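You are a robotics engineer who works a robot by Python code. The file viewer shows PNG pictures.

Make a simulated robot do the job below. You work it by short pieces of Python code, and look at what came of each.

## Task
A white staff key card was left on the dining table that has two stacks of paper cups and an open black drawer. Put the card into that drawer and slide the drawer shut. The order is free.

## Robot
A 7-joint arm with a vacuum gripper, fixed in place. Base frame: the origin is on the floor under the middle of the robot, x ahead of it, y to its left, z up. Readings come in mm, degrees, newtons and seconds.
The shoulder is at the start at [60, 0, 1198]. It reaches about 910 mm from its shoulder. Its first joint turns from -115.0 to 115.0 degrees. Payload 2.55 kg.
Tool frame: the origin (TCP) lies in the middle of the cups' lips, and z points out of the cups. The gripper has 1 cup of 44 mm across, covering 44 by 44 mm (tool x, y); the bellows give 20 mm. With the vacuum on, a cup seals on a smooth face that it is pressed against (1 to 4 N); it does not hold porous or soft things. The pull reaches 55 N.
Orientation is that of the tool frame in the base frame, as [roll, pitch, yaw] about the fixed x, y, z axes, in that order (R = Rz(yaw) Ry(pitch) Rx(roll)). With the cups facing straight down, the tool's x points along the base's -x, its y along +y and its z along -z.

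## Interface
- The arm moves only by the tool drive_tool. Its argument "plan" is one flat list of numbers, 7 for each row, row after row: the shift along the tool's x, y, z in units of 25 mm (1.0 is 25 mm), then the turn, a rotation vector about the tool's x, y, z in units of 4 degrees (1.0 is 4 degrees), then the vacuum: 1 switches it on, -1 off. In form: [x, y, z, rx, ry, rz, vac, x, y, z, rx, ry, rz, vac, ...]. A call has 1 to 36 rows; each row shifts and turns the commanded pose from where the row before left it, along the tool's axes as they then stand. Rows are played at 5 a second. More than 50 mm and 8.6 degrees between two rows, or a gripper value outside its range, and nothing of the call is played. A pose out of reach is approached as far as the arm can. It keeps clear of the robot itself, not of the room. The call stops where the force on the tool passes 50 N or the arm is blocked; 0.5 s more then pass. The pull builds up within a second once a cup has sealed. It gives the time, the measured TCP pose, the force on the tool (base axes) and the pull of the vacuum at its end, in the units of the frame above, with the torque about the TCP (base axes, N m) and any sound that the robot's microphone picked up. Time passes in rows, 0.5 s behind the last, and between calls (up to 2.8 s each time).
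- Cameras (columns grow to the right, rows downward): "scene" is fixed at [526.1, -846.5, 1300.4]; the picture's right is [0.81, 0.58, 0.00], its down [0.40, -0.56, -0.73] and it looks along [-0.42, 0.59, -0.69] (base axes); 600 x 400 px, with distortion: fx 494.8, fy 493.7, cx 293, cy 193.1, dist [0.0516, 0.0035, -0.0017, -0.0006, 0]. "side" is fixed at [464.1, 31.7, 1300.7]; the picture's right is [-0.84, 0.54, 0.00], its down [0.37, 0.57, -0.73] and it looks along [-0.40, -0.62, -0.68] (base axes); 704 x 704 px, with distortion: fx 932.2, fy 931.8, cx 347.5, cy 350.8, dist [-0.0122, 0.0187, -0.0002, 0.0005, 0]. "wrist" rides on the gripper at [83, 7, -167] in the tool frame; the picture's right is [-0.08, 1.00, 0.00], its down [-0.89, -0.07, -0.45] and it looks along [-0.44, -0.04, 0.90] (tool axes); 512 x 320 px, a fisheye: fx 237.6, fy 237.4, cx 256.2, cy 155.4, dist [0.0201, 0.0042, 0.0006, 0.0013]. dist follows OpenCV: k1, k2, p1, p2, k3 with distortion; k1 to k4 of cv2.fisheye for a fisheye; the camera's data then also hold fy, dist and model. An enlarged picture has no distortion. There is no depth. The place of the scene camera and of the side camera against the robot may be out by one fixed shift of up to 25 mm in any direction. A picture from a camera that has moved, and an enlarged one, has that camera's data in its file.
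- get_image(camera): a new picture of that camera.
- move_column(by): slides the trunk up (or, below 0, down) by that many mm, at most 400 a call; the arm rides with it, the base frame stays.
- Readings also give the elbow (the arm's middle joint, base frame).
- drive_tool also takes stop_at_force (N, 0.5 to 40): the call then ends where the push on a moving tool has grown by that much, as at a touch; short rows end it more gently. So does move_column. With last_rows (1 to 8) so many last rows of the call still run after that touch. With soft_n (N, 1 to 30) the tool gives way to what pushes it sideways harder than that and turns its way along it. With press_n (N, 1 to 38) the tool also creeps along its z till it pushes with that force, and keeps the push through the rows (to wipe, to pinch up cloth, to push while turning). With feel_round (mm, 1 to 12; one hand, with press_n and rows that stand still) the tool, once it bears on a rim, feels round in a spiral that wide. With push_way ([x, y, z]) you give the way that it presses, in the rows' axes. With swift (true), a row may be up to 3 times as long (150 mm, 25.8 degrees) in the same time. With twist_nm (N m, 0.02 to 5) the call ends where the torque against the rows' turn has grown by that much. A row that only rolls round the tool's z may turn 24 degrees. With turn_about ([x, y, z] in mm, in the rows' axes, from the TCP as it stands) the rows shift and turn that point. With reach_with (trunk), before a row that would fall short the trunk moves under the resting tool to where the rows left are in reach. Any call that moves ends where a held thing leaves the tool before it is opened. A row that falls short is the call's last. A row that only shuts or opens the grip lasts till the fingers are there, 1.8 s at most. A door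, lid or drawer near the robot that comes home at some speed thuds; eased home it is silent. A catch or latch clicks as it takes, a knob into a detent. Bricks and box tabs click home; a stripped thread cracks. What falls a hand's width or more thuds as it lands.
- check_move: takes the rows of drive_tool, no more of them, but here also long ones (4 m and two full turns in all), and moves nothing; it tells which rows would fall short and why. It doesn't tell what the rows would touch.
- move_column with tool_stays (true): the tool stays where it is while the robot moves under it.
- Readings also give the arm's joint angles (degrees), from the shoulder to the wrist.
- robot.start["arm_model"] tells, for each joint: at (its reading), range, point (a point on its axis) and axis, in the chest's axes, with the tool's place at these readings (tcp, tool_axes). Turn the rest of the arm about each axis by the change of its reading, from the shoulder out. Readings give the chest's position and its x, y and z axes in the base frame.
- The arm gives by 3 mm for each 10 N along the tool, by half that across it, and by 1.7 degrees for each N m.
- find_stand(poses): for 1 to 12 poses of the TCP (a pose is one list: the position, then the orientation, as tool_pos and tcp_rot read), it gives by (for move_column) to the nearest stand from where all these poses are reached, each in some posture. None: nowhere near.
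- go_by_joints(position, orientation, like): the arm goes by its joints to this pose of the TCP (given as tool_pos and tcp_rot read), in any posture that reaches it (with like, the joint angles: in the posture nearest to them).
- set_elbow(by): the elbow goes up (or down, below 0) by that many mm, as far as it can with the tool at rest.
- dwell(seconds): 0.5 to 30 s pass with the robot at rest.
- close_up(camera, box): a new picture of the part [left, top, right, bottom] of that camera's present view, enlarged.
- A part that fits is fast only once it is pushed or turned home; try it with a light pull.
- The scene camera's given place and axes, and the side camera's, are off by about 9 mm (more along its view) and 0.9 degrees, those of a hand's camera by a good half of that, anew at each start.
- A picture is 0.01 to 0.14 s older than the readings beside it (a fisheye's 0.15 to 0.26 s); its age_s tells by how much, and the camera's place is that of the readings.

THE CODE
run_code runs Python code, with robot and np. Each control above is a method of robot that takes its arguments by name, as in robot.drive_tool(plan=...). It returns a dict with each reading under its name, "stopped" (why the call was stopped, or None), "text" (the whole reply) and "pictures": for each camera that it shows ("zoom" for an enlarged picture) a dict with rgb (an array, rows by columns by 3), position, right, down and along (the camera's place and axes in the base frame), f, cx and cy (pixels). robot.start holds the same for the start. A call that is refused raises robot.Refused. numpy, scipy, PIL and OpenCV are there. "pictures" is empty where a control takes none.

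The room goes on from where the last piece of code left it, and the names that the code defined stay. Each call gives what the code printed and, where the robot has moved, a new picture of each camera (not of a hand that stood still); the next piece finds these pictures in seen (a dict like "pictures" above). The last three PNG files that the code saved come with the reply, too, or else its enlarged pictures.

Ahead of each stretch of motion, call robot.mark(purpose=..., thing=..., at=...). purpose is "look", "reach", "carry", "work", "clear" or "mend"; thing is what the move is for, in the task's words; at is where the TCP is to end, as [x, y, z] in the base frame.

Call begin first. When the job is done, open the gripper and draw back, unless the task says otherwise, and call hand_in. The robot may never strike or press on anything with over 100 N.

Request:
begin()

```text
The code runs in /workdir/runs/start0.
t: 0.0
tool_pos: [26.9, -386.8, 932.5]
tcp_rot: [-179.9, 0.0, 180.0]
contact_force: [0.9, 0.7, 0.4]
torque: [-0.01, 0.01, 0.02]
pull: 0.0
joint angles: [94.9, 11.5, 34.0, 97.4, 0.0, 37.2, -94.8]
elbow: [47.1, -166.7, 1435.2]
trunk travel left (down, up): [-750.0, 240.0]
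chest position: [-1.8, -0.8, 1198.7]
chest axes: [[1.0, -0.0004, 0.0008], [0.0004, 1.0, 0.0004], [-0.0008, -0.0004, 1.0]]
at 0 s; pictures: scene, wrist, side
```

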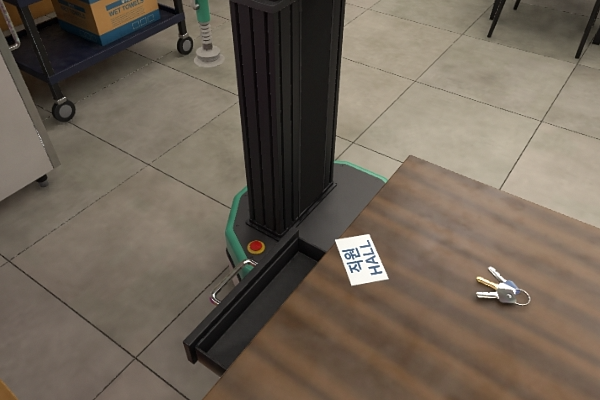

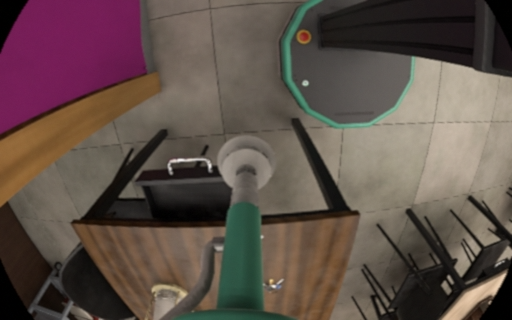

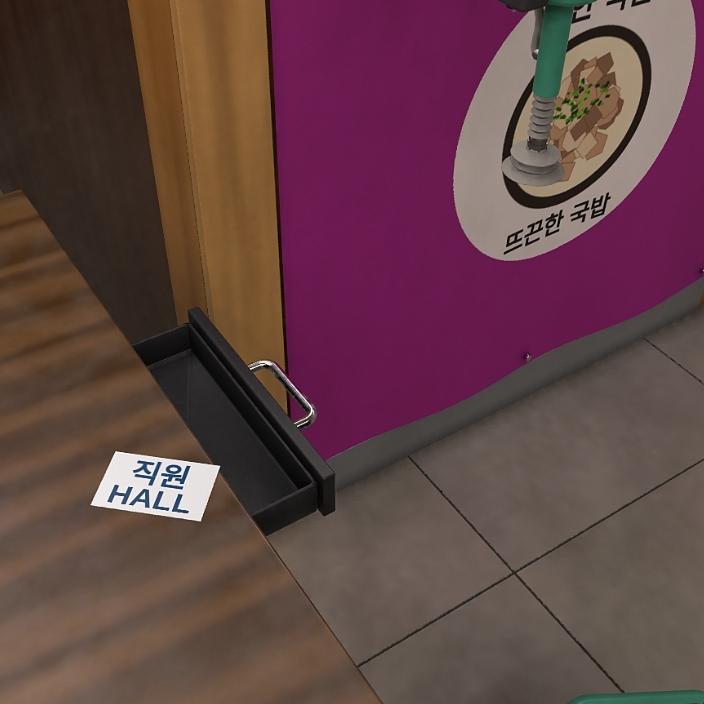

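```python
import json
from PIL import Image
print(robot.start.keys())
for k,v in robot.start.items():
    if k!='pictures': print(k, v)
for c,p in robot.start['pictures'].items():
    print(c, {k:v for k,v in p.items() if k!='rgb'})
    Image.fromarray(p['rgb']).save(f'start_{c}.png')
z1=robot.close_up(camera='side',box=[70,290,370,590])
z2=robot.close_up(camera='scene',box=[160,200,410,400])
for z in (z1,z2):
    print(z['pictures'].keys(), {k:v for k,v in z['pictures']['zoom'].items() if k!='rgb'}, z['pictures']['zoom']['rgb'].shape)
Image.fromarray(z1['pictures']['zoom']['rgb']).save('z1.png')
Image.fromarray(z2['pictures']['zoom']['rgb']).save('z2.png')
```

```text
dict_keys(['stopped', 'text', 't', 'tool_pos', 'tcp_rot', 'contact_force', 'torque', 'pull', 'joint angles', 'elbow', 'trunk travel left (down, up)', 'chest position', 'chest axes', 'pictures', 'arm_model'])
stopped None
text t: 0.0
tool_pos: [26.9, -386.8, 932.5]
tcp_rot: [-179.9, 0.0, 180.0]
contact_force: [0.9, 0.7, 0.4]
torque: [-0.01, 0.01, 0.02]
pull: 0.0
joint angles: [94.9, 11.5, 34.0, 97.4, 0.0, 37.2, -94.8]
elbow: [47.1, -166.7, 1435.2]
trunk travel left (down, up): [-750.0, 240.0]
chest position: [-1.8, -0.8, 1198.7]
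chest axes: [[1.0, -0.0004, 0.0008], [0.0004, 1.0, 0.0004], [-0.0008, -0.0004, 1.0]]
t 0.0
tool_pos [26.9, -386.8, 932.5]
tcp_rot [-179.9, 0.0, 180.0]
contact_force [0.9, 0.7, 0.4]
torque [-0.01, 0.01, 0.02]
pull 0.0
joint angles [94.9, 11.5, 34.0, 97.4, 0.0, 37.2, -94.8]
elbow [47.1, -166.7, 1435.2]
trunk travel left (down, up) [-750.0, 240.0]
chest position [-1.8, -0.8, 1198.7]
chest axes [[1.0, -0.0004, 0.0008], [0.0004, 1.0, 0.0004], [-0.0008, -0.0004, 1.0]]
arm_model {'at': [94.86, 11.45, 33.99, 97.4, 0.0, 37.15, -94.83], 'range': [[-112.0, 112.0], [-18.0, 155.0], [-26.0, 95.0], [2.0, 147.0], [-164.0, 164.0], [-115.0, 55.0], [-172.0, 172.0]], 'point': [[60.9, 0.4, -99.8], [61.0, 0.5, 0.2], [58.5, -30.5, 153.9], [47.0, -166.9, 238.6], [39.3, -256.2, 179.5], [28.2, -385.7, 8.2], [28.1, -385.7, -61.8]], 'axis': [[-0.0008, -0.0004, -1.0], [0.9964, -0.0846, -0.0008], [0.9964, -0.0846, -0.0008], [0.9964, -0.0846, -0.0008], [-0.0518, -0.6021, -0.7967], [0.9964, -0.0846, -0.0008], [-0.0009, -0.0004, -1.0]], 'slides': [False, False, False, False, False, False, False], 'tcp': [28.0, -385.8, -264.8], 'tool_axes': [[-1.0, 0.0004, 0.0009], [0.0004, 1.0, -0.0004], [-0.0009, -0.0004, -1.0]]}
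scene {'position': array([ 526.1, -846.5, 1300.4]), 'right': array([0.8148, 0.5797, 0.    ]), 'down': array([ 0.3981, -0.5595, -0.7269]), 'along': array([-0.4214,  0.5923, -0.6867]), 'f': 494.8, 'cx': 293.0, 'cy': 193.1, 'fy': 493.7, 'dist': array([ 0.0516,  0.0035, -0.0017, -0.0006,  0.    ]), 'model': 'radial', 'age_s': 0.021}
wrist {'position': array([ -57.7, -378.8, 1099.2]), 'right': array([7.950e-02, 9.968e-01, 4.000e-04]), 'down': array([ 0.8924, -0.0714,  0.4457]), 'along': array([ 0.4443, -0.035 , -0.8952]), 'f': 237.6, 'cx': 256.2, 'cy': 155.4, 'fy': 237.4, 'dist': array([0.0201, 0.0042, 0.0006, 0.0013]), 'model': 'fisheye', 'age_s': 0.174}
side {'position': array([ 464.1,   31.7, 1300.7]), 'right': array([-0.8402,  0.5423,  0.    ]), 'down': array([ 0.369 ,  0.5717, -0.7328]), 'along': array([-0.3974, -0.6157, -0.6804]), 'f': 932.2, 'cx': 347.5, 'cy': 350.8, 'fy': 931.8, 'dist': array([-0.0122,  0.0187, -0.0002,  0.0005,  0.    ]), 'model': 'radial', 'age_s': 0.028}
dict_keys(['zoom']) {'position': array([ 464.1,   31.7, 1300.7]), 'right': array([-0.8402,  0.5423,  0.    ]), 'down': array([ 0.369 ,  0.5717, -0.7328]), 'along': array([-0.3974, -0.6157, -0.6804]), 'f': 2182.3, 'cx': 651.1, 'cy': 142.5, 'age_s': 0.028} (704, 704, 3)
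dict_keys(['zoom']) {'position': array([ 526.1, -846.5, 1300.4]), 'right': array([0.8148, 0.5797, 0.    ]), 'down': array([ 0.3981, -0.5595, -0.7269]), 'along': array([-0.4214,  0.5923, -0.6867]), 'f': 983.8, 'cx': 315.5, 'cy': -13.8, 'age_s': 0.021} (396, 600, 3)
at 0 s; pictures: start_side.png, z1.png, z2.png
```

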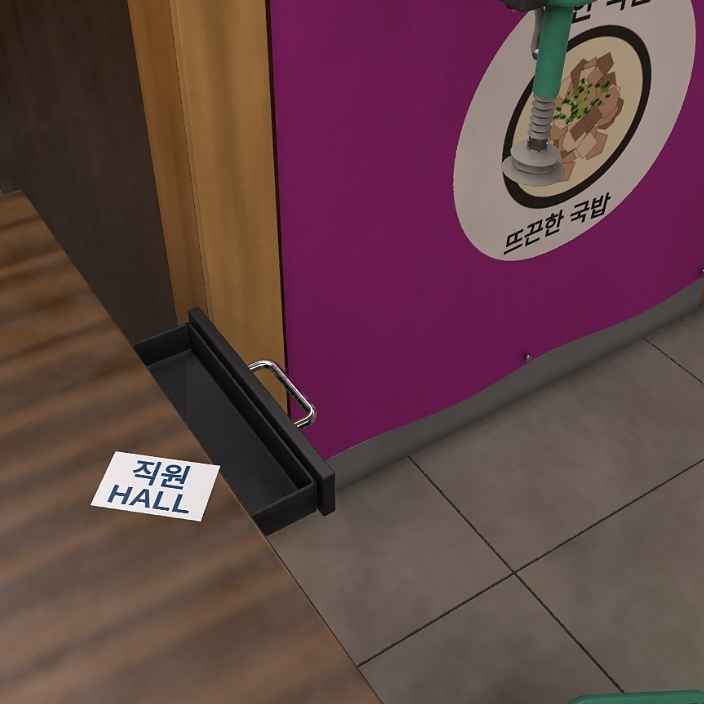

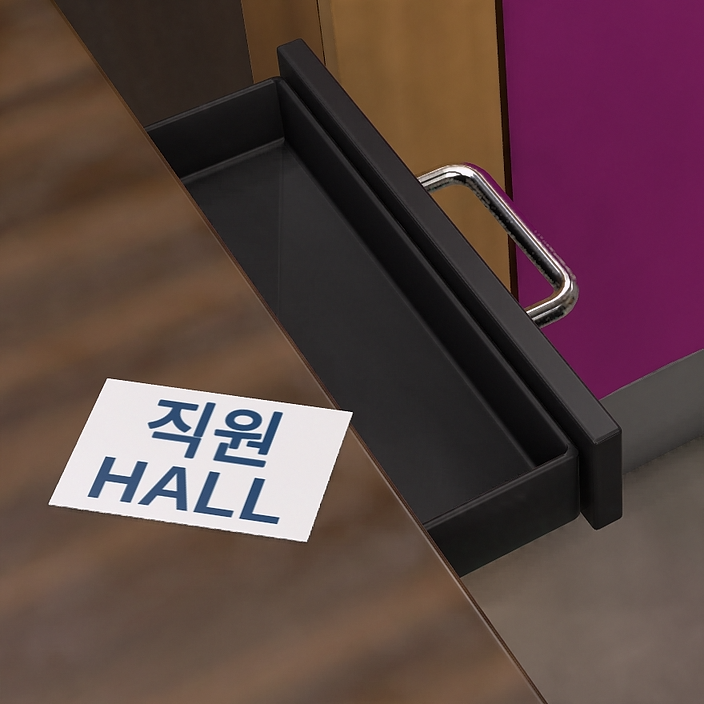

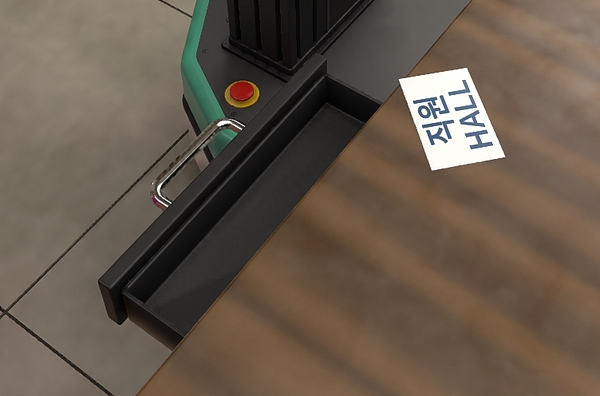

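```python
import cv2
from scipy.spatial.transform import Rotation as Rot
def ray(p,uv):
    u,v=uv
    fx=p['f']; fy=p.get('fy',fx)
    K=np.array([[fx,0,p['cx']],[0,fy,p['cy']],[0,0,1.]])
    pt=np.array([[[u,v]]],float)
    if p.get('model')=='fisheye':
        x,y=cv2.fisheye.undistortPoints(pt,K,np.array(p['dist'],float))[0,0]
    elif p.get('model')=='radial':
        x,y=cv2.undistortPoints(pt,K,np.array(p['dist'],float))[0,0]
    else:
        x,y=(u-p['cx'])/fx,(v-p['cy'])/fy
    d=x*np.array(p['right'])+y*np.array(p['down'])+np.array(p['along'])
    return np.array(p['position'],float), d/np.linalg.norm(d)
def proj(p,X):
    d=np.array(X,float)-np.array(p['position'])
    c=np.array([d@p['right'],d@p['down'],d@p['along']])
    fx=p['f']; fy=p.get('fy',fx)
    K=np.array([[fx,0,p['cx']],[0,fy,p['cy']],[0,0,1.]])
    if p.get('model')=='fisheye':
        return cv2.fisheye.projectPoints(c.reshape(1,1,3),np.zeros(3),np.zeros(3),K,np.array(p['dist'],float))[0].ravel()
    if p.get('model')=='radial':
        return cv2.projectPoints(c.reshape(1,1,3),np.zeros(3),np.zeros(3),K,np.array(p['dist'],float))[0].ravel()
    return np.array([fx*c[0]/c[2]+p['cx'],fy*c[1]/c[2]+p['cy']])
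def tri(*obs):
    A=np.zeros((3,3));b=np.zeros(3);R=[]
    for p,uv in obs:
        o,d=ray(p,uv);M=np.eye(3)-np.outer(d,d);A+=M;b+=M@o;R.append((o,M))
    X=np.linalg.solve(A,b)
    return X,[np.linalg.norm(M@(X-o)) for o,M in R]
def onz(p,uv,z):
    o,d=ray(p,uv);return o+d*(z-o[2])/d[2]
Z1=z1['pictures']['zoom'];Z2=z2['pictures']['zoom']
np.set_printoptions(precision=1,suppress=True)
pts={'A':((107,378),(432,170)),'B':((353,412),(399,79)),'C':((307,542),(467,68)),'D':((48,505),(505,157)),
 'front_top_in_far':((278,46),(110,290)),'front_top_out_far':((302,39),(98,281)),
 'front_top_in_near':((596,440),(327,60)),'front_top_out_near':((621,428),(318,53)),
 'floor_far':((283,140),(143,303)),
 }
P={}
for k,(a,b) in pts.items():
    X,e=tri((Z1,a),(Z2,b));P[k]=X;print(k,X,np.array(e))
for a,b in ('AB','BC','CD','DA'): print(a,b,np.linalg.norm(P[a]-P[b]))
S=robot.start['pictures']
for c in S: print(c,proj(S[c],robot.start['tool_pos']))
z3=robot.close_up(camera='wrist',box=[60,110,380,320]);Z3=z3['pictures']['zoom']
z4=robot.close_up(camera='side',box=[470,80,600,210]);Z4=z4['pictures']['zoom']
z5=robot.close_up(camera='scene',box=[160,0,280,80]);Z5=z5['pictures']['zoom']
for n,z in (('z3',Z3),('z4',Z4),('z5',Z5)):
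    Image.fromarray(z['rgb']).save(n+'.png');print(n,{k:v for k,v in z.items() if k!='rgb'},proj(z,robot.start['tool_pos']))
```

```text
A [ 356.6 -471.4  746.1] [0.6 0.6]
B [ 294.2 -413.9  745.6] [0.7 0.7]
C [ 330.2 -374.7  745.5] [0.6 0.6]
D [ 392.5 -432.3  745.6] [0.3 0.3]
front_top_in_far [ 214.8 -649.2  698.5] [1.5 1.5]
front_top_out_far [ 203.5 -648.9  697.8] [1.2 1.2]
front_top_in_near [ 214.1 -393.5  698.2] [1.5 1.5]
front_top_out_near [ 204.3 -392.4  699.6] [1.4 1.4]
floor_far [ 224.3 -631.8  663.6] [0.2 0.2]
A B 84.90143223132156
B C 53.24047630853929
C D 84.8040395977553
D A 53.088812812523
scene [198.   65.6]
wrist [254.5 157.6]
side [539.3 172.2]
z3 {'position': array([ -57.7, -378.8, 1099.2]), 'right': array([0.1, 1. , 0. ]), 'down': array([ 0.9, -0.1,  0.4]), 'along': array([ 0.4, -0. , -0.9]), 'f': 254.3, 'cx': 337.0, 'cy': 145.8, 'age_s': 0.174} [335.2 148.2]
z4 {'position': array([ 464.1,   31.7, 1300.7]), 'right': array([-0.8,  0.5,  0. ]), 'down': array([ 0.4,  0.6, -0.7]), 'along': array([-0.4, -0.6, -0.7]), 'f': 5037.0, 'cx': -661.9, 'cy': 1465.3, 'age_s': 0.028} [375.  499.4]
z5 {'position': array([ 526.1, -846.5, 1300.4]), 'right': array([0.8, 0.6, 0. ]), 'down': array([ 0.4, -0.6, -0.7]), 'along': array([-0.4,  0.6, -0.7]), 'f': 2469.8, 'cx': 661.3, 'cy': 956.5, 'age_s': 0.021} [190.2 323.3]
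at 0 s; pictures: z3.png, z4.png, z5.png
```

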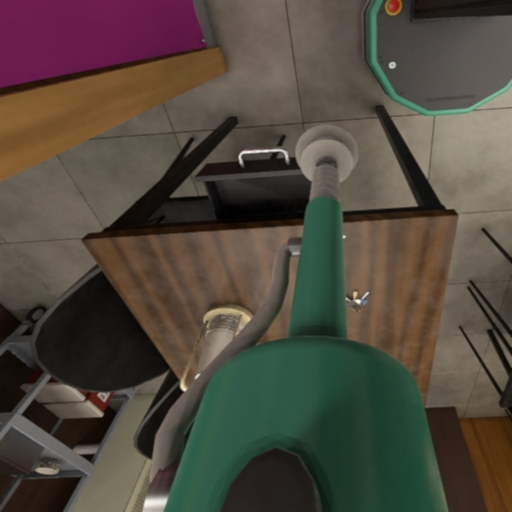

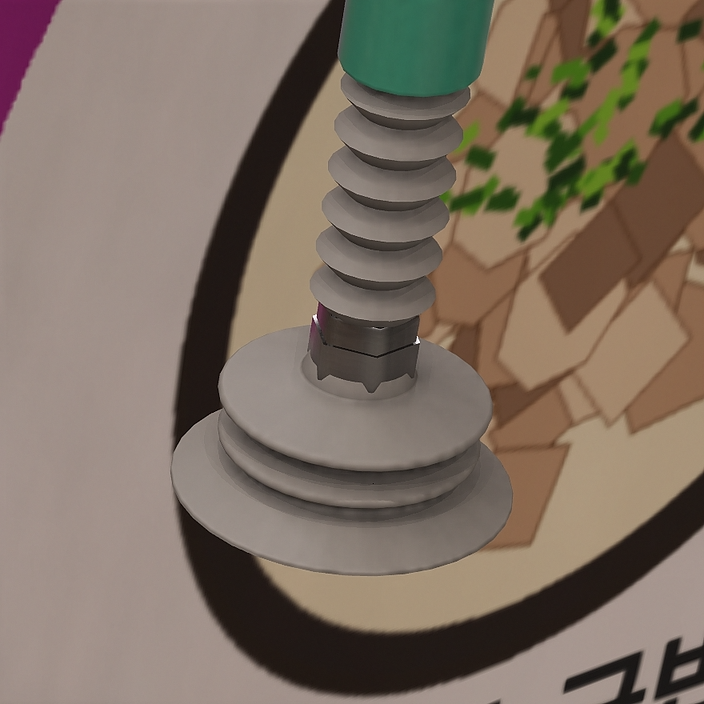

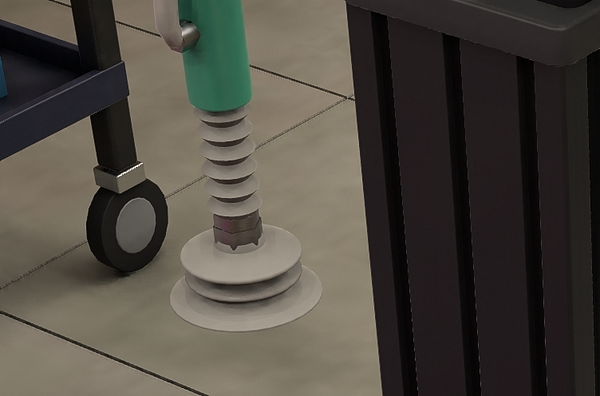

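```python
X,e=tri((Z4,(342,481)),(Z5,(246,294)));print(X,e, X-np.array(robot.start['tool_pos']))
off=np.array(robot.start['tool_pos'])-X
# table edge
for uv in [(52,0),(146,128),(421,525),(546,703)]: print('edge side',onz(Z1,uv,745))
for uv in [(136,395),(382,105),(472,0)]: print('edge scene',onz(Z2,uv,745))
print('corner',onz(S['scene'],(409,155),745), onz(S['side'],(22,190),745))
# wrist: card corners / table corners
for k in 'ABCD': print(k,proj(Z3,P[k]),proj(Z3,P[k]+off))
for k in P: print(k,P[k]+off,proj(Z3,P[k]),proj(Z3,P[k]+off))
z6=robot.close_up(camera='wrist',box=[120,140,280,260]);Z6=z6['pictures']['zoom']
z7=robot.close_up(camera='side',box=[220,400,350,550]);Z7=z7['pictures']['zoom']
z8=robot.close_up(camera='scene',box=[175,290,285,390]);Z8=z8['pictures']['zoom']
for n,z in (('z6',Z6),('z7',Z7),('z8',Z8)):
    Image.fromarray(z['rgb']).save(n+'.png')
```

```text
[  42.8 -378.5  944.2] [np.float64(0.8786107477806823), np.float64(0.8786107477806838)] [15.9  8.3 11.7]
edge side [ 296.4 -672.8  745. ]
edge side [ 295.1 -581.2  745. ]
edge side [ 296.4 -361.7  745. ]
edge side [ 296.4 -285.   745. ]
edge scene [ 298.8 -703.8  745. ]
edge scene [ 297.9 -442.1  745. ]
edge scene [ 298.  -307.2  745. ]
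corner [ 295.9 -167.9  745. ] [ 296.3 -875.7  745. ]
A [306.9 256.4] [302.3 246.2]
B [333.2 231. ] [328.1 220.4]
C [355.1 243.7] [350.  233.3]
D [328.3 267.4] [323.7 257.4]
A [ 340.7 -479.8  734.4] [306.9 256.4] [302.3 246.2]
B [ 278.3 -422.2  733.9] [333.2 231. ] [328.1 220.4]
C [ 314.4 -383.1  733.8] [355.1 243.7] [350.  233.3]
D [ 376.6 -440.7  733.9] [328.3 267.4] [323.7 257.4]
front_top_in_far [ 198.9 -657.6  686.8] [208.  189.4] [204.1 179.4]
front_top_out_far [ 187.6 -657.2  686.1] [206.6 184.3] [202.6 174.3]
front_top_in_near [ 198.2 -401.9  686.5] [340.6 180.2] [335.5 170. ]
front_top_out_near [ 188.4 -400.8  687.9] [340.8 176.1] [335.7 165.9]
floor_far [ 208.4 -640.1  651.9] [225.4 182.5] [221.6 173.2]
at 0 s; pictures: z6.png, z7.png, z8.png
```

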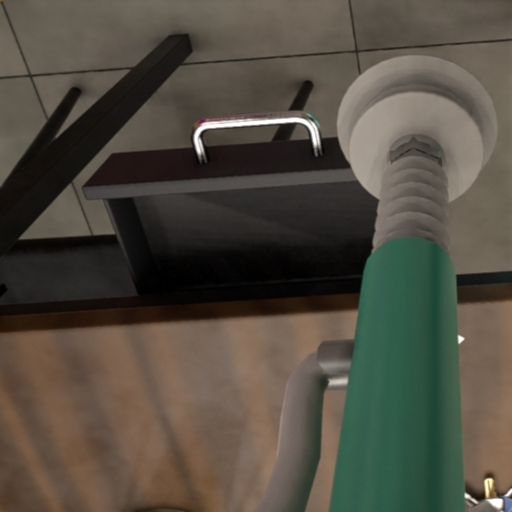

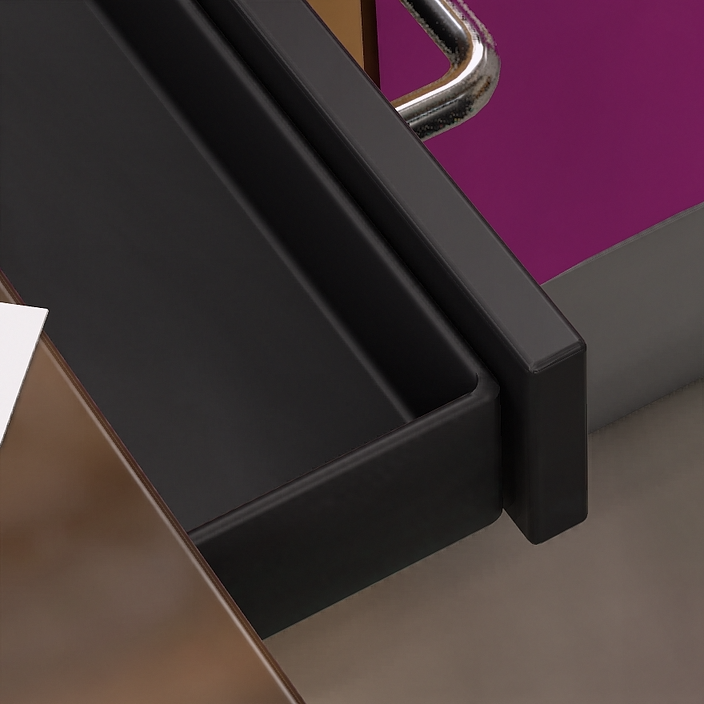

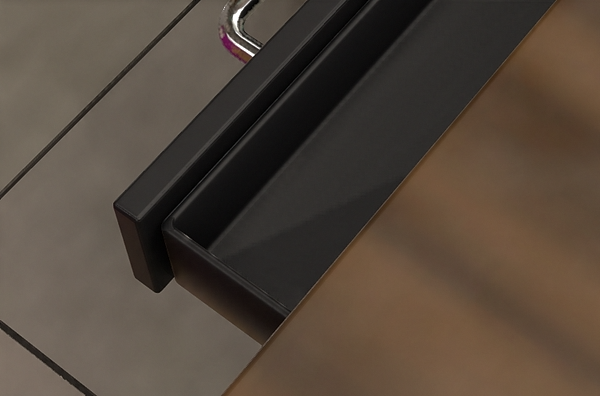

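```python
from scipy.spatial.transform import Slerp
def Rm(rpy): return Rot.from_euler('xyz',rpy,degrees=True)
def rows_from(p0,R0,poses,vac):
    out=[];p=np.array(p0,float);R=R0
    if np.isscalar(vac): vac=[vac]*len(poses)
    for (q,Q),v in zip(poses,vac):
        d=R.inv().apply(np.array(q,float)-p)/25
        r=np.degrees((R.inv()*Q).as_rotvec())/4
        out+= [float(x) for x in (*d,*r,v)]
        p=np.array(q,float);R=Q
    return out
def ease(n):
    t=np.arange(1,n+1)/n
    return t*t*(3-2*t)
def line(p0,R0,p1,R1,n):
    sl=Slerp([0,1],Rot.concatenate([R0,R1]))
    return [(np.array(p0)+(np.array(p1)-np.array(p0))*s, sl(min(s,1))) for s in ease(n)]
def show(r): print(r['text'])
AM=robot.start['arm_model']
def fk(q,chest=None):
    chest=np.array(robot.start['chest position']) if chest is None else np.array(chest)
    R=Rot.identity();t=np.zeros(3);pts=[]
    for a0,pt,ax,a in zip(AM['at'],AM['point'],AM['axis'],q):
        pt=np.array(pt);ax=np.array(ax)/np.linalg.norm(ax)
        pts.append(R.apply(pt)+t+chest)
        Rj=Rot.from_rotvec(ax*np.radians(a-a0))
        t=R.apply(pt-Rj.apply(pt))+t;R=R*Rj
    return R.apply(AM['tcp'])+t+chest, R*Rot.from_matrix(np.array(AM['tool_axes']).T), pts
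print(fk(AM['at'])[0],fk(AM['at'])[1].as_euler('xyz',degrees=True))
W=S['wrist']
print('cups base',onz(Z3,(228,322),734),'keys',onz(Z3,(358,300),734), onz(S['scene'],(505,293),745)+off)
print('table corners wrist',onz(Z3,(83,239),734),onz(Z3,(457,214),734))
print('purple wall foot',onz(S['side'],(335,505),12)+off,onz(S['side'],(700,312),12)+off)
print('post foot',onz(Z3,(226,75),0),onz(Z3,(222,50),0),'leg foot',onz(Z3,(232,120),0),onz(Z3,(380,108),0))
print('card C wrist',onz(Z6,(465,339),734))
# handle
for k,(a,b) in {'h_far':((470,172),(157,192)),'h_near':((570,290),(222,124))}.items(): print(k,tri((Z1,a),(Z2,b))[0]+off)
p0=np.array(robot.start['tool_pos']);R0=Rm(robot.start['tcp_rot']);Rd=Rm([180,0,180])
hover=np.array([327.5,-431.4,775])
plan=rows_from(p0,R0,line(p0,R0,hover,Rd,13),-1)
show(robot.check_move(plan=plan))
show(robot.find_stand(poses=[[327,-431,734,180,0,180],[245,-470,652,180,0,133]]))
for y in (-440,-615):
  for Q in (Rot.from_euler('y',-90,degrees=True)*Rd,Rot.from_euler('y',-60,degrees=True)*Rd,Rot.from_euler('y',-45,degrees=True)*Rd):
    e=list(Q.as_euler('xyz',degrees=True));print(y,Q.apply([0,0,1]).round(2).tolist(),robot.find_stand(poses=[[165,y,662]+e,[310,y,662]+e])['text'])
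```

```text
[  26.2 -386.6  933.9] [-180.    -0.1  180. ]
cups base [ 582.7 -697.4  734. ] keys [ 522.  -376.5  734. ] [ 513.  -370.5  733.3]
table corners wrist [ 287.4 -905.9  734. ] [ 281.9 -182.8  734. ]
purple wall foot [ -74.2 -825.9    0.3] [-1000.8  -837.8     0.3]
post foot [ 116.  -864.2    0. ] [  16.9 -853.2    0. ] leg foot [ 317.4 -892.2    0. ] [ 314. -214.    0.]
card C wrist [ 322.3 -391.7  734. ]
h_far [ 157.1 -569.1  661.7]
h_near [ 156.3 -489.5  661.4]
every row is in reach
by: -200.0
-440 [1.0, 0.0, -0.0] by: -400.0
-440 [0.87, 0.0, -0.5] by: -200.0
-440 [0.71, 0.0, -0.71] by: -100.0
-615 [1.0, 0.0, -0.0] by: None
-615 [0.87, 0.0, -0.5] by: None
-615 [0.71, 0.0, -0.71] by: None
at 0 s; pictures: scene, wrist, side
```

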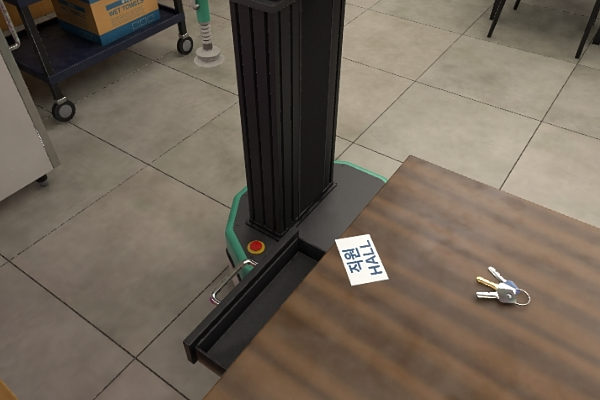

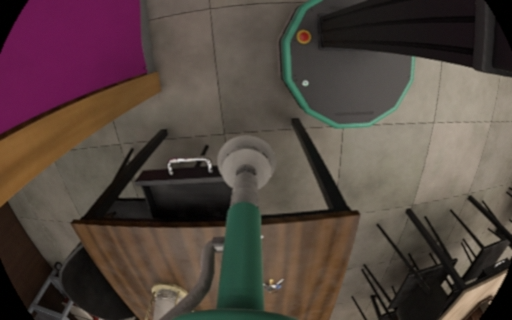

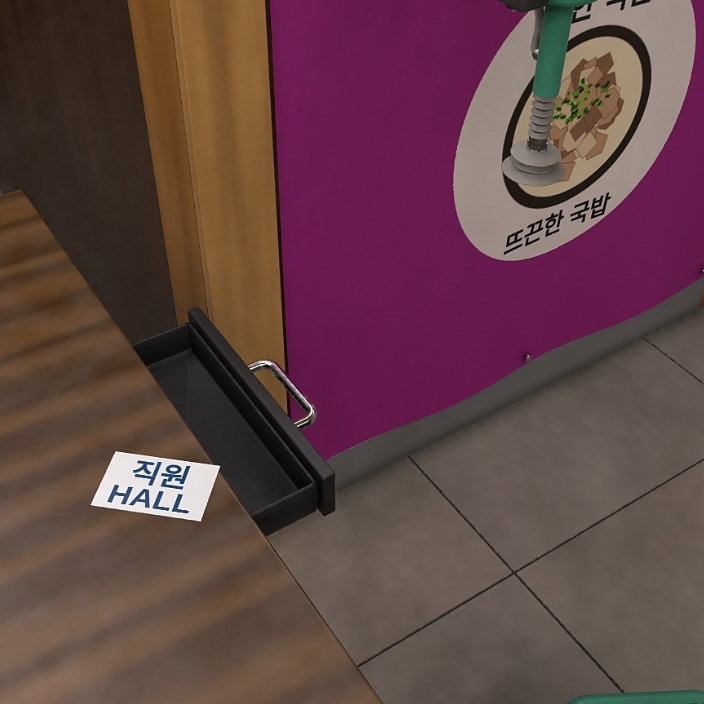

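```python
import warnings;warnings.filterwarnings('ignore')
Rp=Rot.from_euler('z',-47.3,degrees=True)*Rd
path=[(hover,Rd),([327.5,-431.4,728],Rd),([327.5,-431.4,760],Rd),([245,-470,760],Rp),([245,-470,645],Rp),([245,-470,720],Rp)]
show(robot.check_move(plan=rows_from(p0,R0,path,-1)))
for pose in ([327,-431,734,180,0,180],[327,-431,775,180,0,180],[245,-470,760,180,0,133],[245,-470,650,180,0,133]):
    print(pose,robot.find_stand(poses=[pose])['text'])
from scipy.optimize import least_squares
lo=np.array([r[0] for r in AM['range']]);hi=np.array([r[1] for r in AM['range']])
def ik(p,R,q0,dz=0,w=0.02):
    ch=np.array(robot.start['chest position'])+[0,0,dz]
    def f(q):
        a,b,_=fk(q,ch)
        return np.r_[a-p,np.degrees((b*R.inv()).as_rotvec())*3,w*(q-q0)]
    s=least_squares(f,np.clip(q0,lo+1e-3,hi-1e-3),bounds=(lo,hi))
    return s.x,np.linalg.norm(s.fun[:6])
q0=np.array(AM['at'])
for dz in (0,-100,-200,-300,-400):
    print('dz',dz)
    for p,R in (([327,-431,760],Rd),([245,-470,760],Rp),([245,-470,650],Rp)):
        print('  ',p,*ik(np.array(p),R,q0,dz))
```

```text
every row is in reach
[327, -431, 734, 180, 0, 180] by: -200.0
[327, -431, 775, 180, 0, 180] by: -100.0
[245, -470, 760, 180, 0, 133] by: -100.0
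[245, -470, 650, 180, 0, 133] by: -200.0
dz 0
   [327, -431, 760] [ 58.1  57.4  25.2  61.4   0.1  36.  -58.2] 0.02002442344292237
   [245, -470, 760] [ 68.4  57.   25.5  61.9   0.1  35.6 -21.2] 0.02766457052466884
   [245, -470, 650] [ 68.4  79.2  19.3  48.8   0.1  32.7 -21.2] 0.034992566091713716
dz -100
   [327, -431, 760] [ 58.1  42.6  25.5  68.8   0.1  43.1 -58.2] 0.017168114995303227
   [245, -470, 760] [ 68.4  42.1  25.8  69.3   0.1  42.7 -21.2] 0.024025133937356197
   [245, -470, 650] [ 68.4  58.7  25.3  60.9   0.1  35.1 -21.2] 0.028114718092114126
dz -200
   [327, -431, 760] [ 58.1  32.1  22.6  72.    0.1  53.3 -58.2] 0.01642140515179577
   [245, -470, 760] [ 68.4  31.6  22.8  72.5   0.1  53.1 -21.2] 0.021865589492974916
   [245, -470, 650] [ 68.4  43.4  25.9  68.7   0.1  41.9 -21.2] 0.024326314265253293
dz -300
   [327, -431, 760] [ 58.1  36.2 -12.6  96.4   0.1  55.  -58.2] 15.930946004499212
   [245, -470, 760] [ 68.4  36.  -12.6  96.7   0.1  55.  -21.2] 15.522442204436112
   [245, -470, 650] [ 68.4  32.5  23.2  72.4   0.1  51.9 -21.2] 0.022003923306681834
dz -400
   [327, -431, 760] [ 58.2  23.4 -12.8 100.3   0.1  55.  -58.2] 44.879718871635966
   [245, -470, 760] [ 68.4  23.1 -12.8 100.6   0.1  55.  -21.2] 44.599690322074636
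   [245, -470, 650] [ 68.4  37.4 -12.6  96.1   0.1  55.  -21.2] 12.875561974917376
at 0 s; pictures: scene, wrist, side
```

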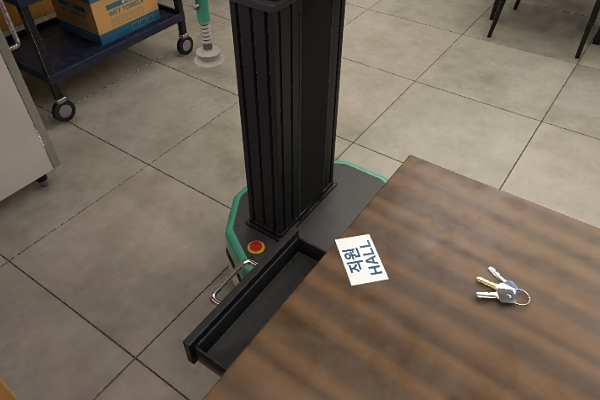

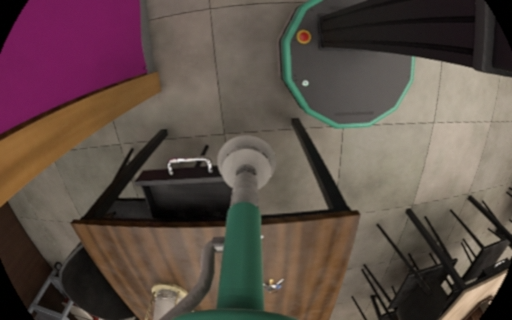

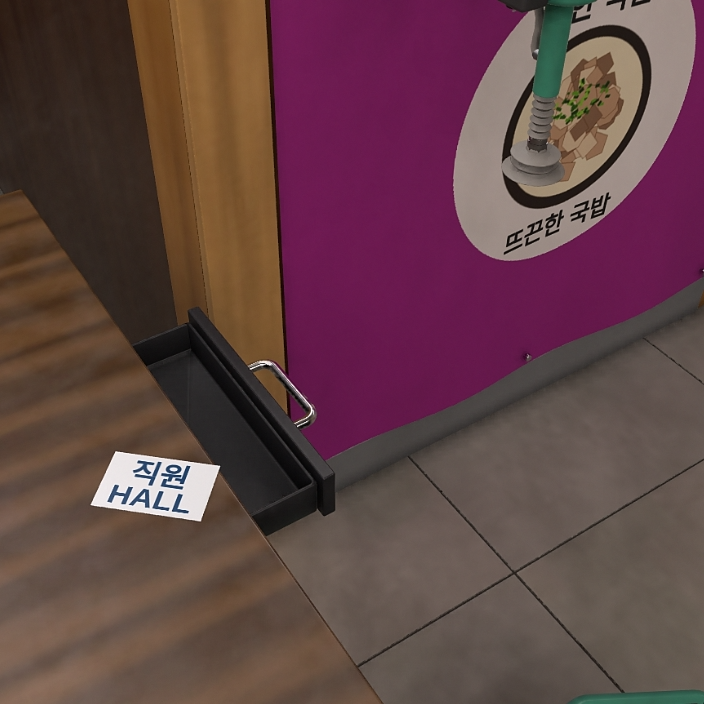

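```python
qp=np.array([68.4,65,23,56,0,35,-21.2])
for dz in (0,-100,-200,-300):
  for tilt in (30,40,45,50,60,75,90):
    Q=Rot.from_euler('y',-tilt,degrees=True)*Rd
    out=[]
    for x in (160,320):
        q,e=ik(np.array([x,-440,655]),Q,qp,dz)
        q2,e2=ik(np.array([x,-440,655]),Q,np.array([90,60,25,60,-80*np.sign(q[4]),-70,0]),dz)
        out.append(f'{q.round(0)} {e:.0f} | {q2.round(0)} {e2:.0f}')
    print(dz,tilt,*out,sep='\n    ')
```

```text
0
    30
    [  95.   66.   55.   30.   48.   42. -135.] 0 | [  95.   77.   21.   63. -123.  -36.   34.] 0
    [  74.   69.   58.   19.   52.   37. -118.] 0 | [  74.   80.   17.   61. -112.  -31.   44.] 0
0
    40
    [ 100.   75.   49.   27.   54.   52. -143.] 0 | [ 100.   83.   21.   56. -120.  -47.   29.] 0
    [  79.   75.   58.   13.   63.   45. -129.] 0 | [  79.   84.   19.   56. -104.  -41.   33.] 0
0
    45
    [ 102.   82.   34.   38.   58.   55. -149.] 0 | [ 102.   87.   19.   51. -120.  -53.   27.] 0
    [  81.   79.   56.   11.   67.   50. -134.] 0 | [  81.   87.   19.   53. -102.  -46.   30.] 0
0
    50
    [ 103.  103.  -12.   69.   64.   55. -158.] 5 | [ 104.   93.   17.   46. -120.  -59.   27.] 0
    [  83.   85.   51.   11.   70.   54. -138.] 0 | [  83.   91.   18.   49. -101.  -51.   28.] 0
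0
    60
    [ 107.  109.    4.   38. -119.  -71.   29.] 0 | [ 107.  108.    6.   37. -119.  -72.   29.] 0
    [  87.  104.    9.   44. -100.  -61.   26.] 0 | [  87.  104.    9.   44. -100.  -61.   26.] 0
0
    75
    [ 110.  135.  -13.   19. -115.  -86.   35.] 16 | [ 110.  135.  -13.   19. -115.  -86.   35.] 16
    [ 90. 137. -13.  19. -99. -77.  37.] 5 | [ 90. 137. -13.  19. -99. -77.  37.] 5
0
    90
    [ 105.  104.  -13.   79.   79.   55. -171.] 114 | [ 112.  139.  -13.   19. -107.  -90.   33.] 45
    [  83.   89.   62.    2.   96.   55. -153.] 97 | [ 91. 141. -13.  19. -90. -81.  32.] 34
-100
    30
    [  95.   43.   58.   50.   47.   43. -134.] 0 | [  95.   57.   24.   78. -125.  -38.   36.] 0
    [  74.   44.   63.   39.   52.   38. -117.] 0 | [  74.   61.   20.   76. -115.  -32.   47.] 0
-100
    40
    [ 100.   50.   56.   45.   54.   52. -143.] 0 | [ 100.   62.   25.   72. -121.  -48.   29.] 0
    [  79.   47.   67.   32.   63.   45. -130.] 0 | [  79.   63.   23.   72. -105.  -41.   34.] 0
-100
    45
    [ 102.   58.   43.   53.   58.   55. -149.] 0 | [ 102.   65.   25.   68. -120.  -53.   27.] 0
    [  81.   51.   67.   30.   68.   49. -135.] 0 | [  81.   65.   25.   70. -102.  -46.   29.] 0
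-100
    50
    [ 103.   85.  -11.   89.   64.   55. -159.] 4 | [ 104.   69.   25.   64. -119.  -58.   25.] 0
    [  83.   55.   65.   29.   71.   54. -140.] 0 | [  83.   68.   25.   67. -100.  -51.   26.] 0
-100
    60
    [ 107.   81.   15.   62. -117.  -69.   23.] 0 | [ 107.   80.   18.   59. -117.  -69.   23.] 0
    [  85.   87.  -11.   88.   87.   55. -163.] 15 | [ 87.  75.  25.  60. -98. -61.  23.] 0
-100
    75
    [ 110.   99.   10.   44. -115.  -86.   25.] 0 | [ 110.   98.   13.   41. -115.  -86.   26.] 0
    [  84.   59.   54.   47.   90.   55. -159.] 58 | [ 90.  91.  20.  48. -96. -76.  22.] 0
-100
    90
    [ 105.   86.  -13.   98.   79.   55. -172.] 114 | [ 112.  133.  -13.   19. -107. -102.   38.] 7
    [  83.   55.   92.    2.   96.   55. -150.] 96 | [ 92. 118.   4.  29. -91. -91.  29.] 0
-200
    30
    [  95.   28.   50.   68.   44.   46. -129.] 0 | [  95.   41.   23.   88. -132.  -42.   45.] 0
    [  74.   29.   54.   59.   49.   40. -113.] 0 | [  74.   45.   19.   86. -123.  -35.   57.] 0
-200
    40
    [ 100.   33.   51.   63.   52.   54. -139.] 0 | [ 100.   45.   25.   83. -125.  -51.   35.] 0
    [  79.   29.   62.   53.   61.   46. -127.] 0 | [  79.   46.   23.   84. -111.  -42.   41.] 0
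-200
    45
    [ 102.   50.   22.   83.   58.   55. -149.] 0 | [ 102.   48.   25.   81. -123.  -55.   32.] 0
    [  81.   31.   63.   51.   66.   50. -132.] 0 | [  81.   48.   24.   82. -106.  -47.   36.] 0
-200
    50
    [ 103.   67.  -12.  103.   63.   55. -156.] 8 | [ 104.   51.   26.   78. -121.  -60.   29.] 0
    [  83.   34.   64.   49.   70.   54. -137.] 0 | [  83.   50.   26.   80. -103.  -51.   31.] 0
-200
    60
    [ 104.   68.  -13.  107.   69.   55. -162.] 33 | [ 107.   58.   26.   71. -118.  -70.   26.] 0
    [  85.   71.  -11.  103.   85.   55. -160.] 15 | [ 87.  56.  27.  75. -99. -61.  25.] 0
-200
    75
    [ 105.   68.  -13.  110.   76.   55. -168.] 74 | [ 110.   72.   24.   59. -115.  -85.   24.] 0
    [  84.   43.   44.   72.   90.   55. -159.] 58 | [ 90.  67.  27.  65. -96. -76.  21.] 0
-200
    90
    [ 105.   69.  -13.  112.   80.   55. -170.] 116 | [ 111.   89.   18.   46. -109. -100.   25.] 0
    [  83.   24.   95.   30.   95.   55. -149.] 96 | [ 92.  83.  24.  53. -91. -91.  20.] 0
-300
    30
    [  95.   20.   37.   81.   39.   52. -122.] 0 | [  95.   28.   20.   93. -139.  -50.   55.] 0
    [  74.   21.   40.   75.   43.   45. -106.] 0 | [  74.   32.   17.   91. -134.  -42.   70.] 0
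-300
    40
    [ 100.   42.    1.  103.   51.   55. -137.] 0 | [ 100.   32.   22.   90. -130.  -56.   45.] 0
    [  79.   19.   49.   70.   56.   50. -120.] 0 | [  79.   33.   19.   91. -119.  -46.   53.] 0
-300
    45
    [ 101.   49.  -12.  112.   56.   55. -143.] 9 | [ 102.   34.   23.   88. -127.  -60.   40.] 0
    [  81.   19.   52.   68.   61.   53. -126.] 0 | [  81.   34.   21.   91. -114.  -50.   47.] 0
-300
    50
    [ 102.   50.  -13.  114.   60.   55. -148.] 19 | [ 104.   36.   23.   86. -124.  -64.   37.] 0
    [  83.   27.   41.   77.   68.   55. -135.] 0 | [  83.   36.   23.   90. -109.  -54.   41.] 0
-300
    60
    [ 104.   51.  -13.  117.   67.   55. -155.] 42 | [ 107.   43.   25.   81. -120.  -73.   31.] 0
    [  85.   54.  -12.  113.   81.   55. -152.] 18 | [  87.   40.   25.   86. -103.  -63.   32.] 0
-300
    75
    [ 104.   51.  -13.  121.   75.   55. -161.] 80 | [ 110.   54.   25.   73. -115.  -86.   27.] 0
    [  84.   50.   -5.  113.   90.   55. -158.] 58 | [ 90.  49.  28.  79. -96. -76.  24.] 0
-300
    90
    [ 104.   51.  -13.  123.   80.   55. -163.] 120 | [ 111.   67.   25.   63. -109.  -99.   25.] 0
    [  83.   -1.   95.   50.   95.   55. -144.] 95 | [ 92.  61.  29.  69. -91. -91.  21.] 0
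at 0 s; pictures: none, as the robot has not moved
```

```python
robot.mark(purpose='reach',thing='white staff key card',at=[327.5,-431.4,734])
hover=np.array([327.5,-431.4,772])
poses=[]
for s in ease(13):
    p=p0+(hover-p0)*s
    p[2]=p0[2]+(hover[2]-p0[2])*(s**1.5)
    poses.append((p,Slerp([0,1],Rot.concatenate([R0,Rd]))(s)))
r=robot.drive_tool(plan=rows_from(p0,R0,poses,-1));show(r)
def zoom(cam,X,half,name=None):
    c=proj(S[cam] if cam!='wrist' else robot.get_image(camera='wrist')['pictures']['wrist'],X)
    ar={'side':1,'scene':1.5,'wrist':1}[cam]
    z=robot.close_up(camera=cam,box=[int(c[0]-half*ar),int(c[1]-half),int(c[0]+half*ar),int(c[1]+half)])['pictures']['zoom']
    if name: Image.fromarray(z['rgb']).save(name+'.png')
    return z
H1=zoom('side',np.array([327.5,-431.4,752])-off,90,'h1')
H2=zoom('scene',np.array([327.5,-431.4,752])-off,45,'h2')
H3=zoom('wrist',np.array([327.5,-431.4,745]),60,'h3')
```

```text
t: 3.1
tool_pos: [327.3, -432.3, 770.9]
tcp_rot: [180.0, 0.0, 180.0]
contact_force: [0.2, 1.1, -0.2]
torque: [0.01, -0.01, 0.0]
pull: 0.0
joint angles: [58.2, 54.3, 28.0, 60.6, 0.0, 37.2, -58.2]
elbow: [209.9, -245.5, 1274.2]
joints allow a turn about the tool's z of: [230.0, -110.0]
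trunk travel left (down, up): [-750.0, 240.0]
chest position: [1.4, -1.8, 1197.0]
chest axes: [[1.0, 0.0, -0.0004], [0.0, 1.0, 0.0008], [0.0004, -0.0008, 1.0]]
at 3 s; pictures: scene, wrist, side, h1.png, h2.png, h3.png
```

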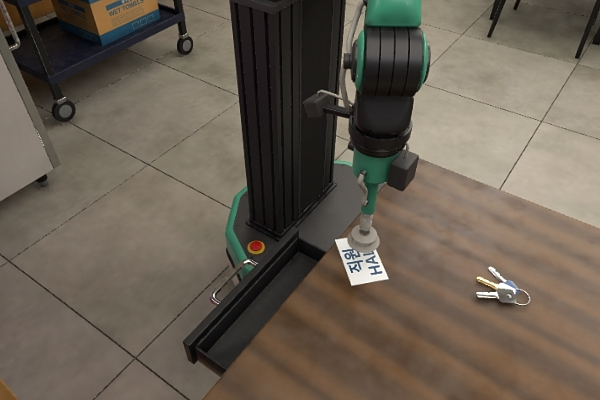

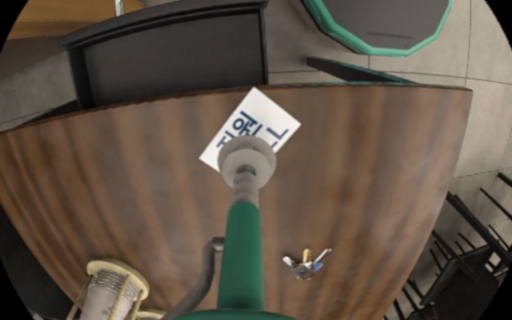

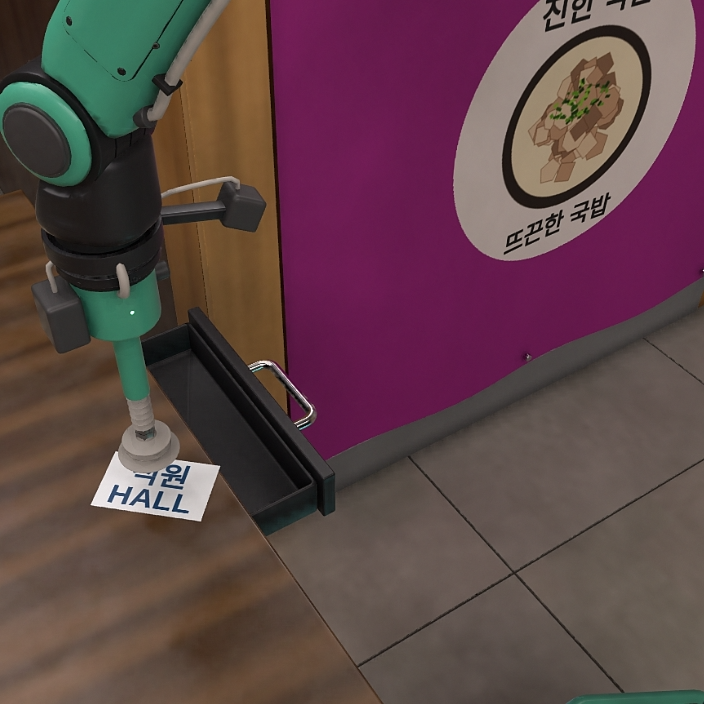

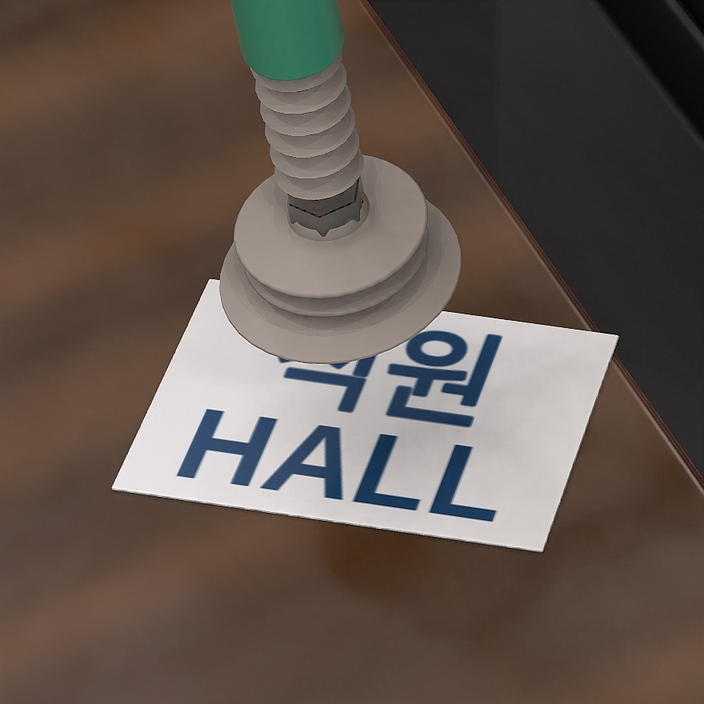

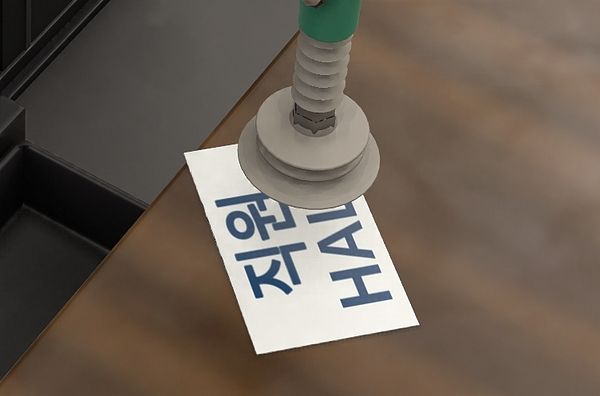

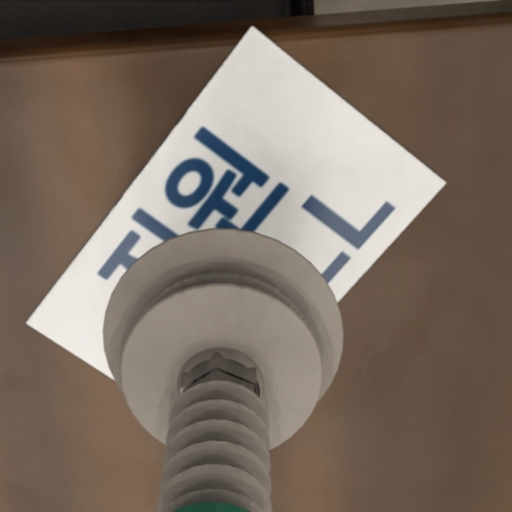

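```python
def fitcircle(obs,X0,rad=None):
    def f(v):
        res=[]
        for p,uvs in obs:
            for uv in uvs:
                q=onz(p,uv,v[2]);res.append(np.hypot(*(q[:2]-v[:2]))-(v[3] if rad is None else rad))
        return res
    s=least_squares(f,np.r_[X0,22.]);return s.x,np.abs(s.fun).max()
lip1=[(220,280),(228,315),(260,348),(325,364),(390,353),(440,315),(461,260),(453,226)]
lip2=[(238,152),(246,180),(275,202),(315,209),(355,199),(376,178),(380,160)]
c,e=fitcircle([(H1,lip1),(H2,lip2)],np.array(r['tool_pos'])-off);print(c,e)
off2=np.array(r['tool_pos'])-c[:3];print('off',off2,off)
A=tri((H1,(210,279)),(H2,(257,354)))[0];B=tri((H1,(618,335)),(H2,(184,153)))[0];D=tri((H1,(112,488)),(H2,(419,324)))[0]
print(A,B,D,(B+D)/2+off2, (P['A']+P['B']+P['C']+P['D'])/4+off2)
# wrist check
lip3=[(104,330),(118,282),(165,240),(222,228),(285,245),(328,288),(343,335),(330,385),(113,375)]
tp=np.array(r['tool_pos'])
q=np.array([onz(H3,uv,tp[2]) for uv in lip3]);
s=least_squares(lambda v:np.hypot(q[:,0]-v[0],q[:,1]-v[1])-v[2],[tp[0],tp[1],22]);print('wrist cup',s.x, s.x[:2]-tp[:2])
for z in (730,734,738):
    a,b,cc=[onz(H3,uv,z) for uv in ((26,323),(253,26),(446,183))]
    print(z,(a+cc)/2,np.linalg.norm(a-b),np.linalg.norm(b-cc),np.degrees(np.arctan2(*(b-a)[1::-1])))
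print(np.degrees(np.arctan2(*(B-A)[1::-1])))
Hw=robot.close_up(camera='wrist',box=[50,0,290,130])['pictures']['zoom'];Image.fromarray(Hw['rgb']).save('hw.png')
```

```text
[ 342.8 -423.5  785.7   22.4] 1.1947897429489807
off [-15.5  -8.8 -14.8] [-15.9  -8.3 -11.7]
[ 356.5 -471.4  745.8] [ 294.2 -414.1  745.5] [ 392.4 -432.3  746. ] [ 327.8 -432.   730.9] [ 327.9 -431.9  730.9]
wrist cup [ 332.3 -439.    23.4] [ 5.  -6.7]
730 [ 331.8 -439.   730. ] 88.93722297452088 55.370547284857025 137.21164138629823
734 [ 330.1 -438.8  734. ] 87.22028816806291 54.30161780059338 137.21164138629823
738 [ 328.4 -438.5  738. ] 85.50335336160504 53.23268831632976 137.2116413862982
137.3681428402434
at 3 s; pictures: hw.png
```

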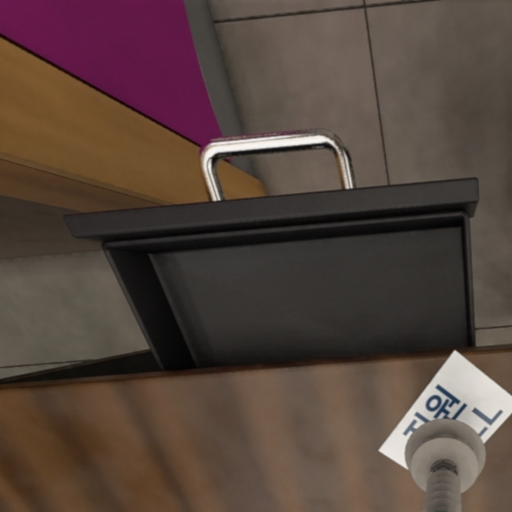

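```python
robot.mark(purpose='reach',thing='white staff key card',at=[327.3,-432.3,729])
plan=[]
for i in range(10): plan+=[0,0,5/25,0,0,0,1 if i>=5 else -1]
r=robot.drive_tool(plan=plan,stop_at_force=3.5);show(r)
```

```text
t: 5.7
tool_pos: [327.3, -430.7, 730.4]
tcp_rot: [180.0, 0.0, 180.0]
contact_force: [0.0, 0.3, 0.8]
torque: [0.0, -0.04, 0.0]
pull: 15.1
joint angles: [58.2, 61.2, 27.4, 56.1, 0.1, 35.4, -58.2]
elbow: [215.3, -250.6, 1242.0]
joints allow a turn about the tool's z of: [230.0, -110.0]
trunk travel left (down, up): [-750.0, 240.0]
chest position: [1.1, -0.8, 1198.6]
chest axes: [[1.0, 0.0, 0.0001], [0.0, 1.0, 0.0001], [-0.0001, -0.0001, 1.0]]
stopped in row 10: the force on the tool changed by as much as was asked; the commanded pose now lies on the row's line, as far along as the tool got
at 6 s; pictures: scene, wrist, side
```

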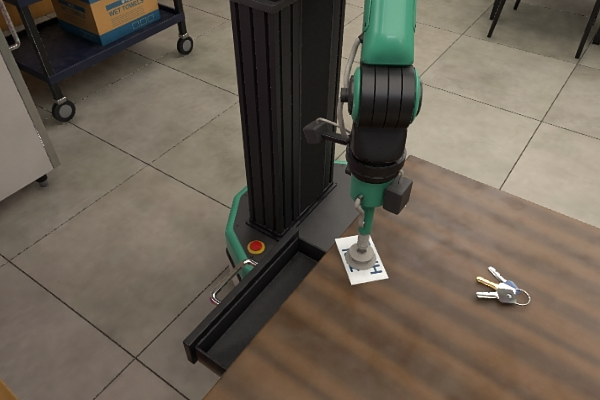

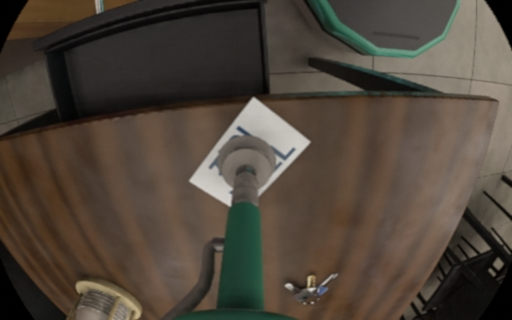

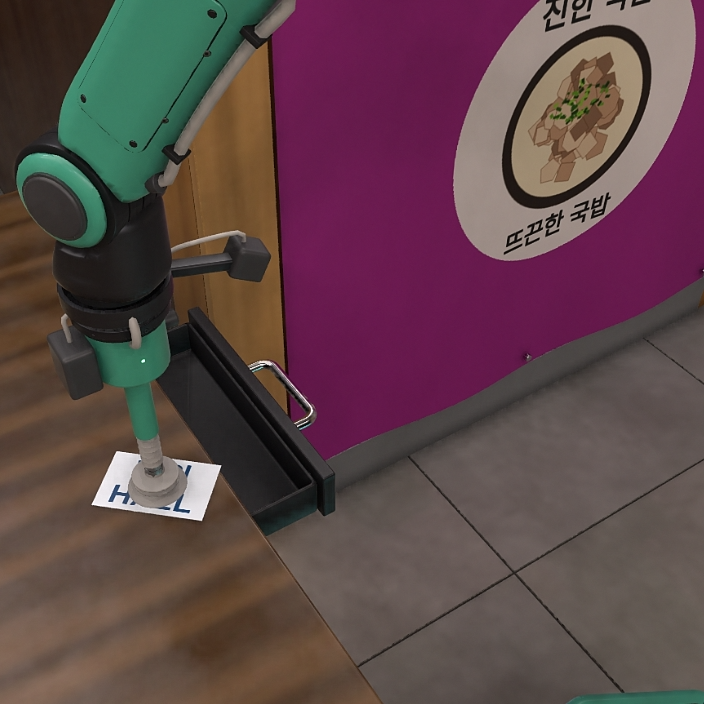

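```python
G1=robot.close_up(camera='side',box=[30,290,270,530])['pictures']['zoom']
G2=robot.close_up(camera='scene',box=[280,160,475,290])['pictures']['zoom']
G3=robot.close_up(camera='side',box=[125,295,245,415])['pictures']['zoom']
for n,z in (('g1',G1),('g2',G2),('g3',G3)):
    im=z['rgb'].astype(float)/255
    Image.fromarray((im**0.6*255).astype(np.uint8)).save(n+'.png')
```

```text
at 6 s; pictures: g1.png, g2.png, g3.png
```

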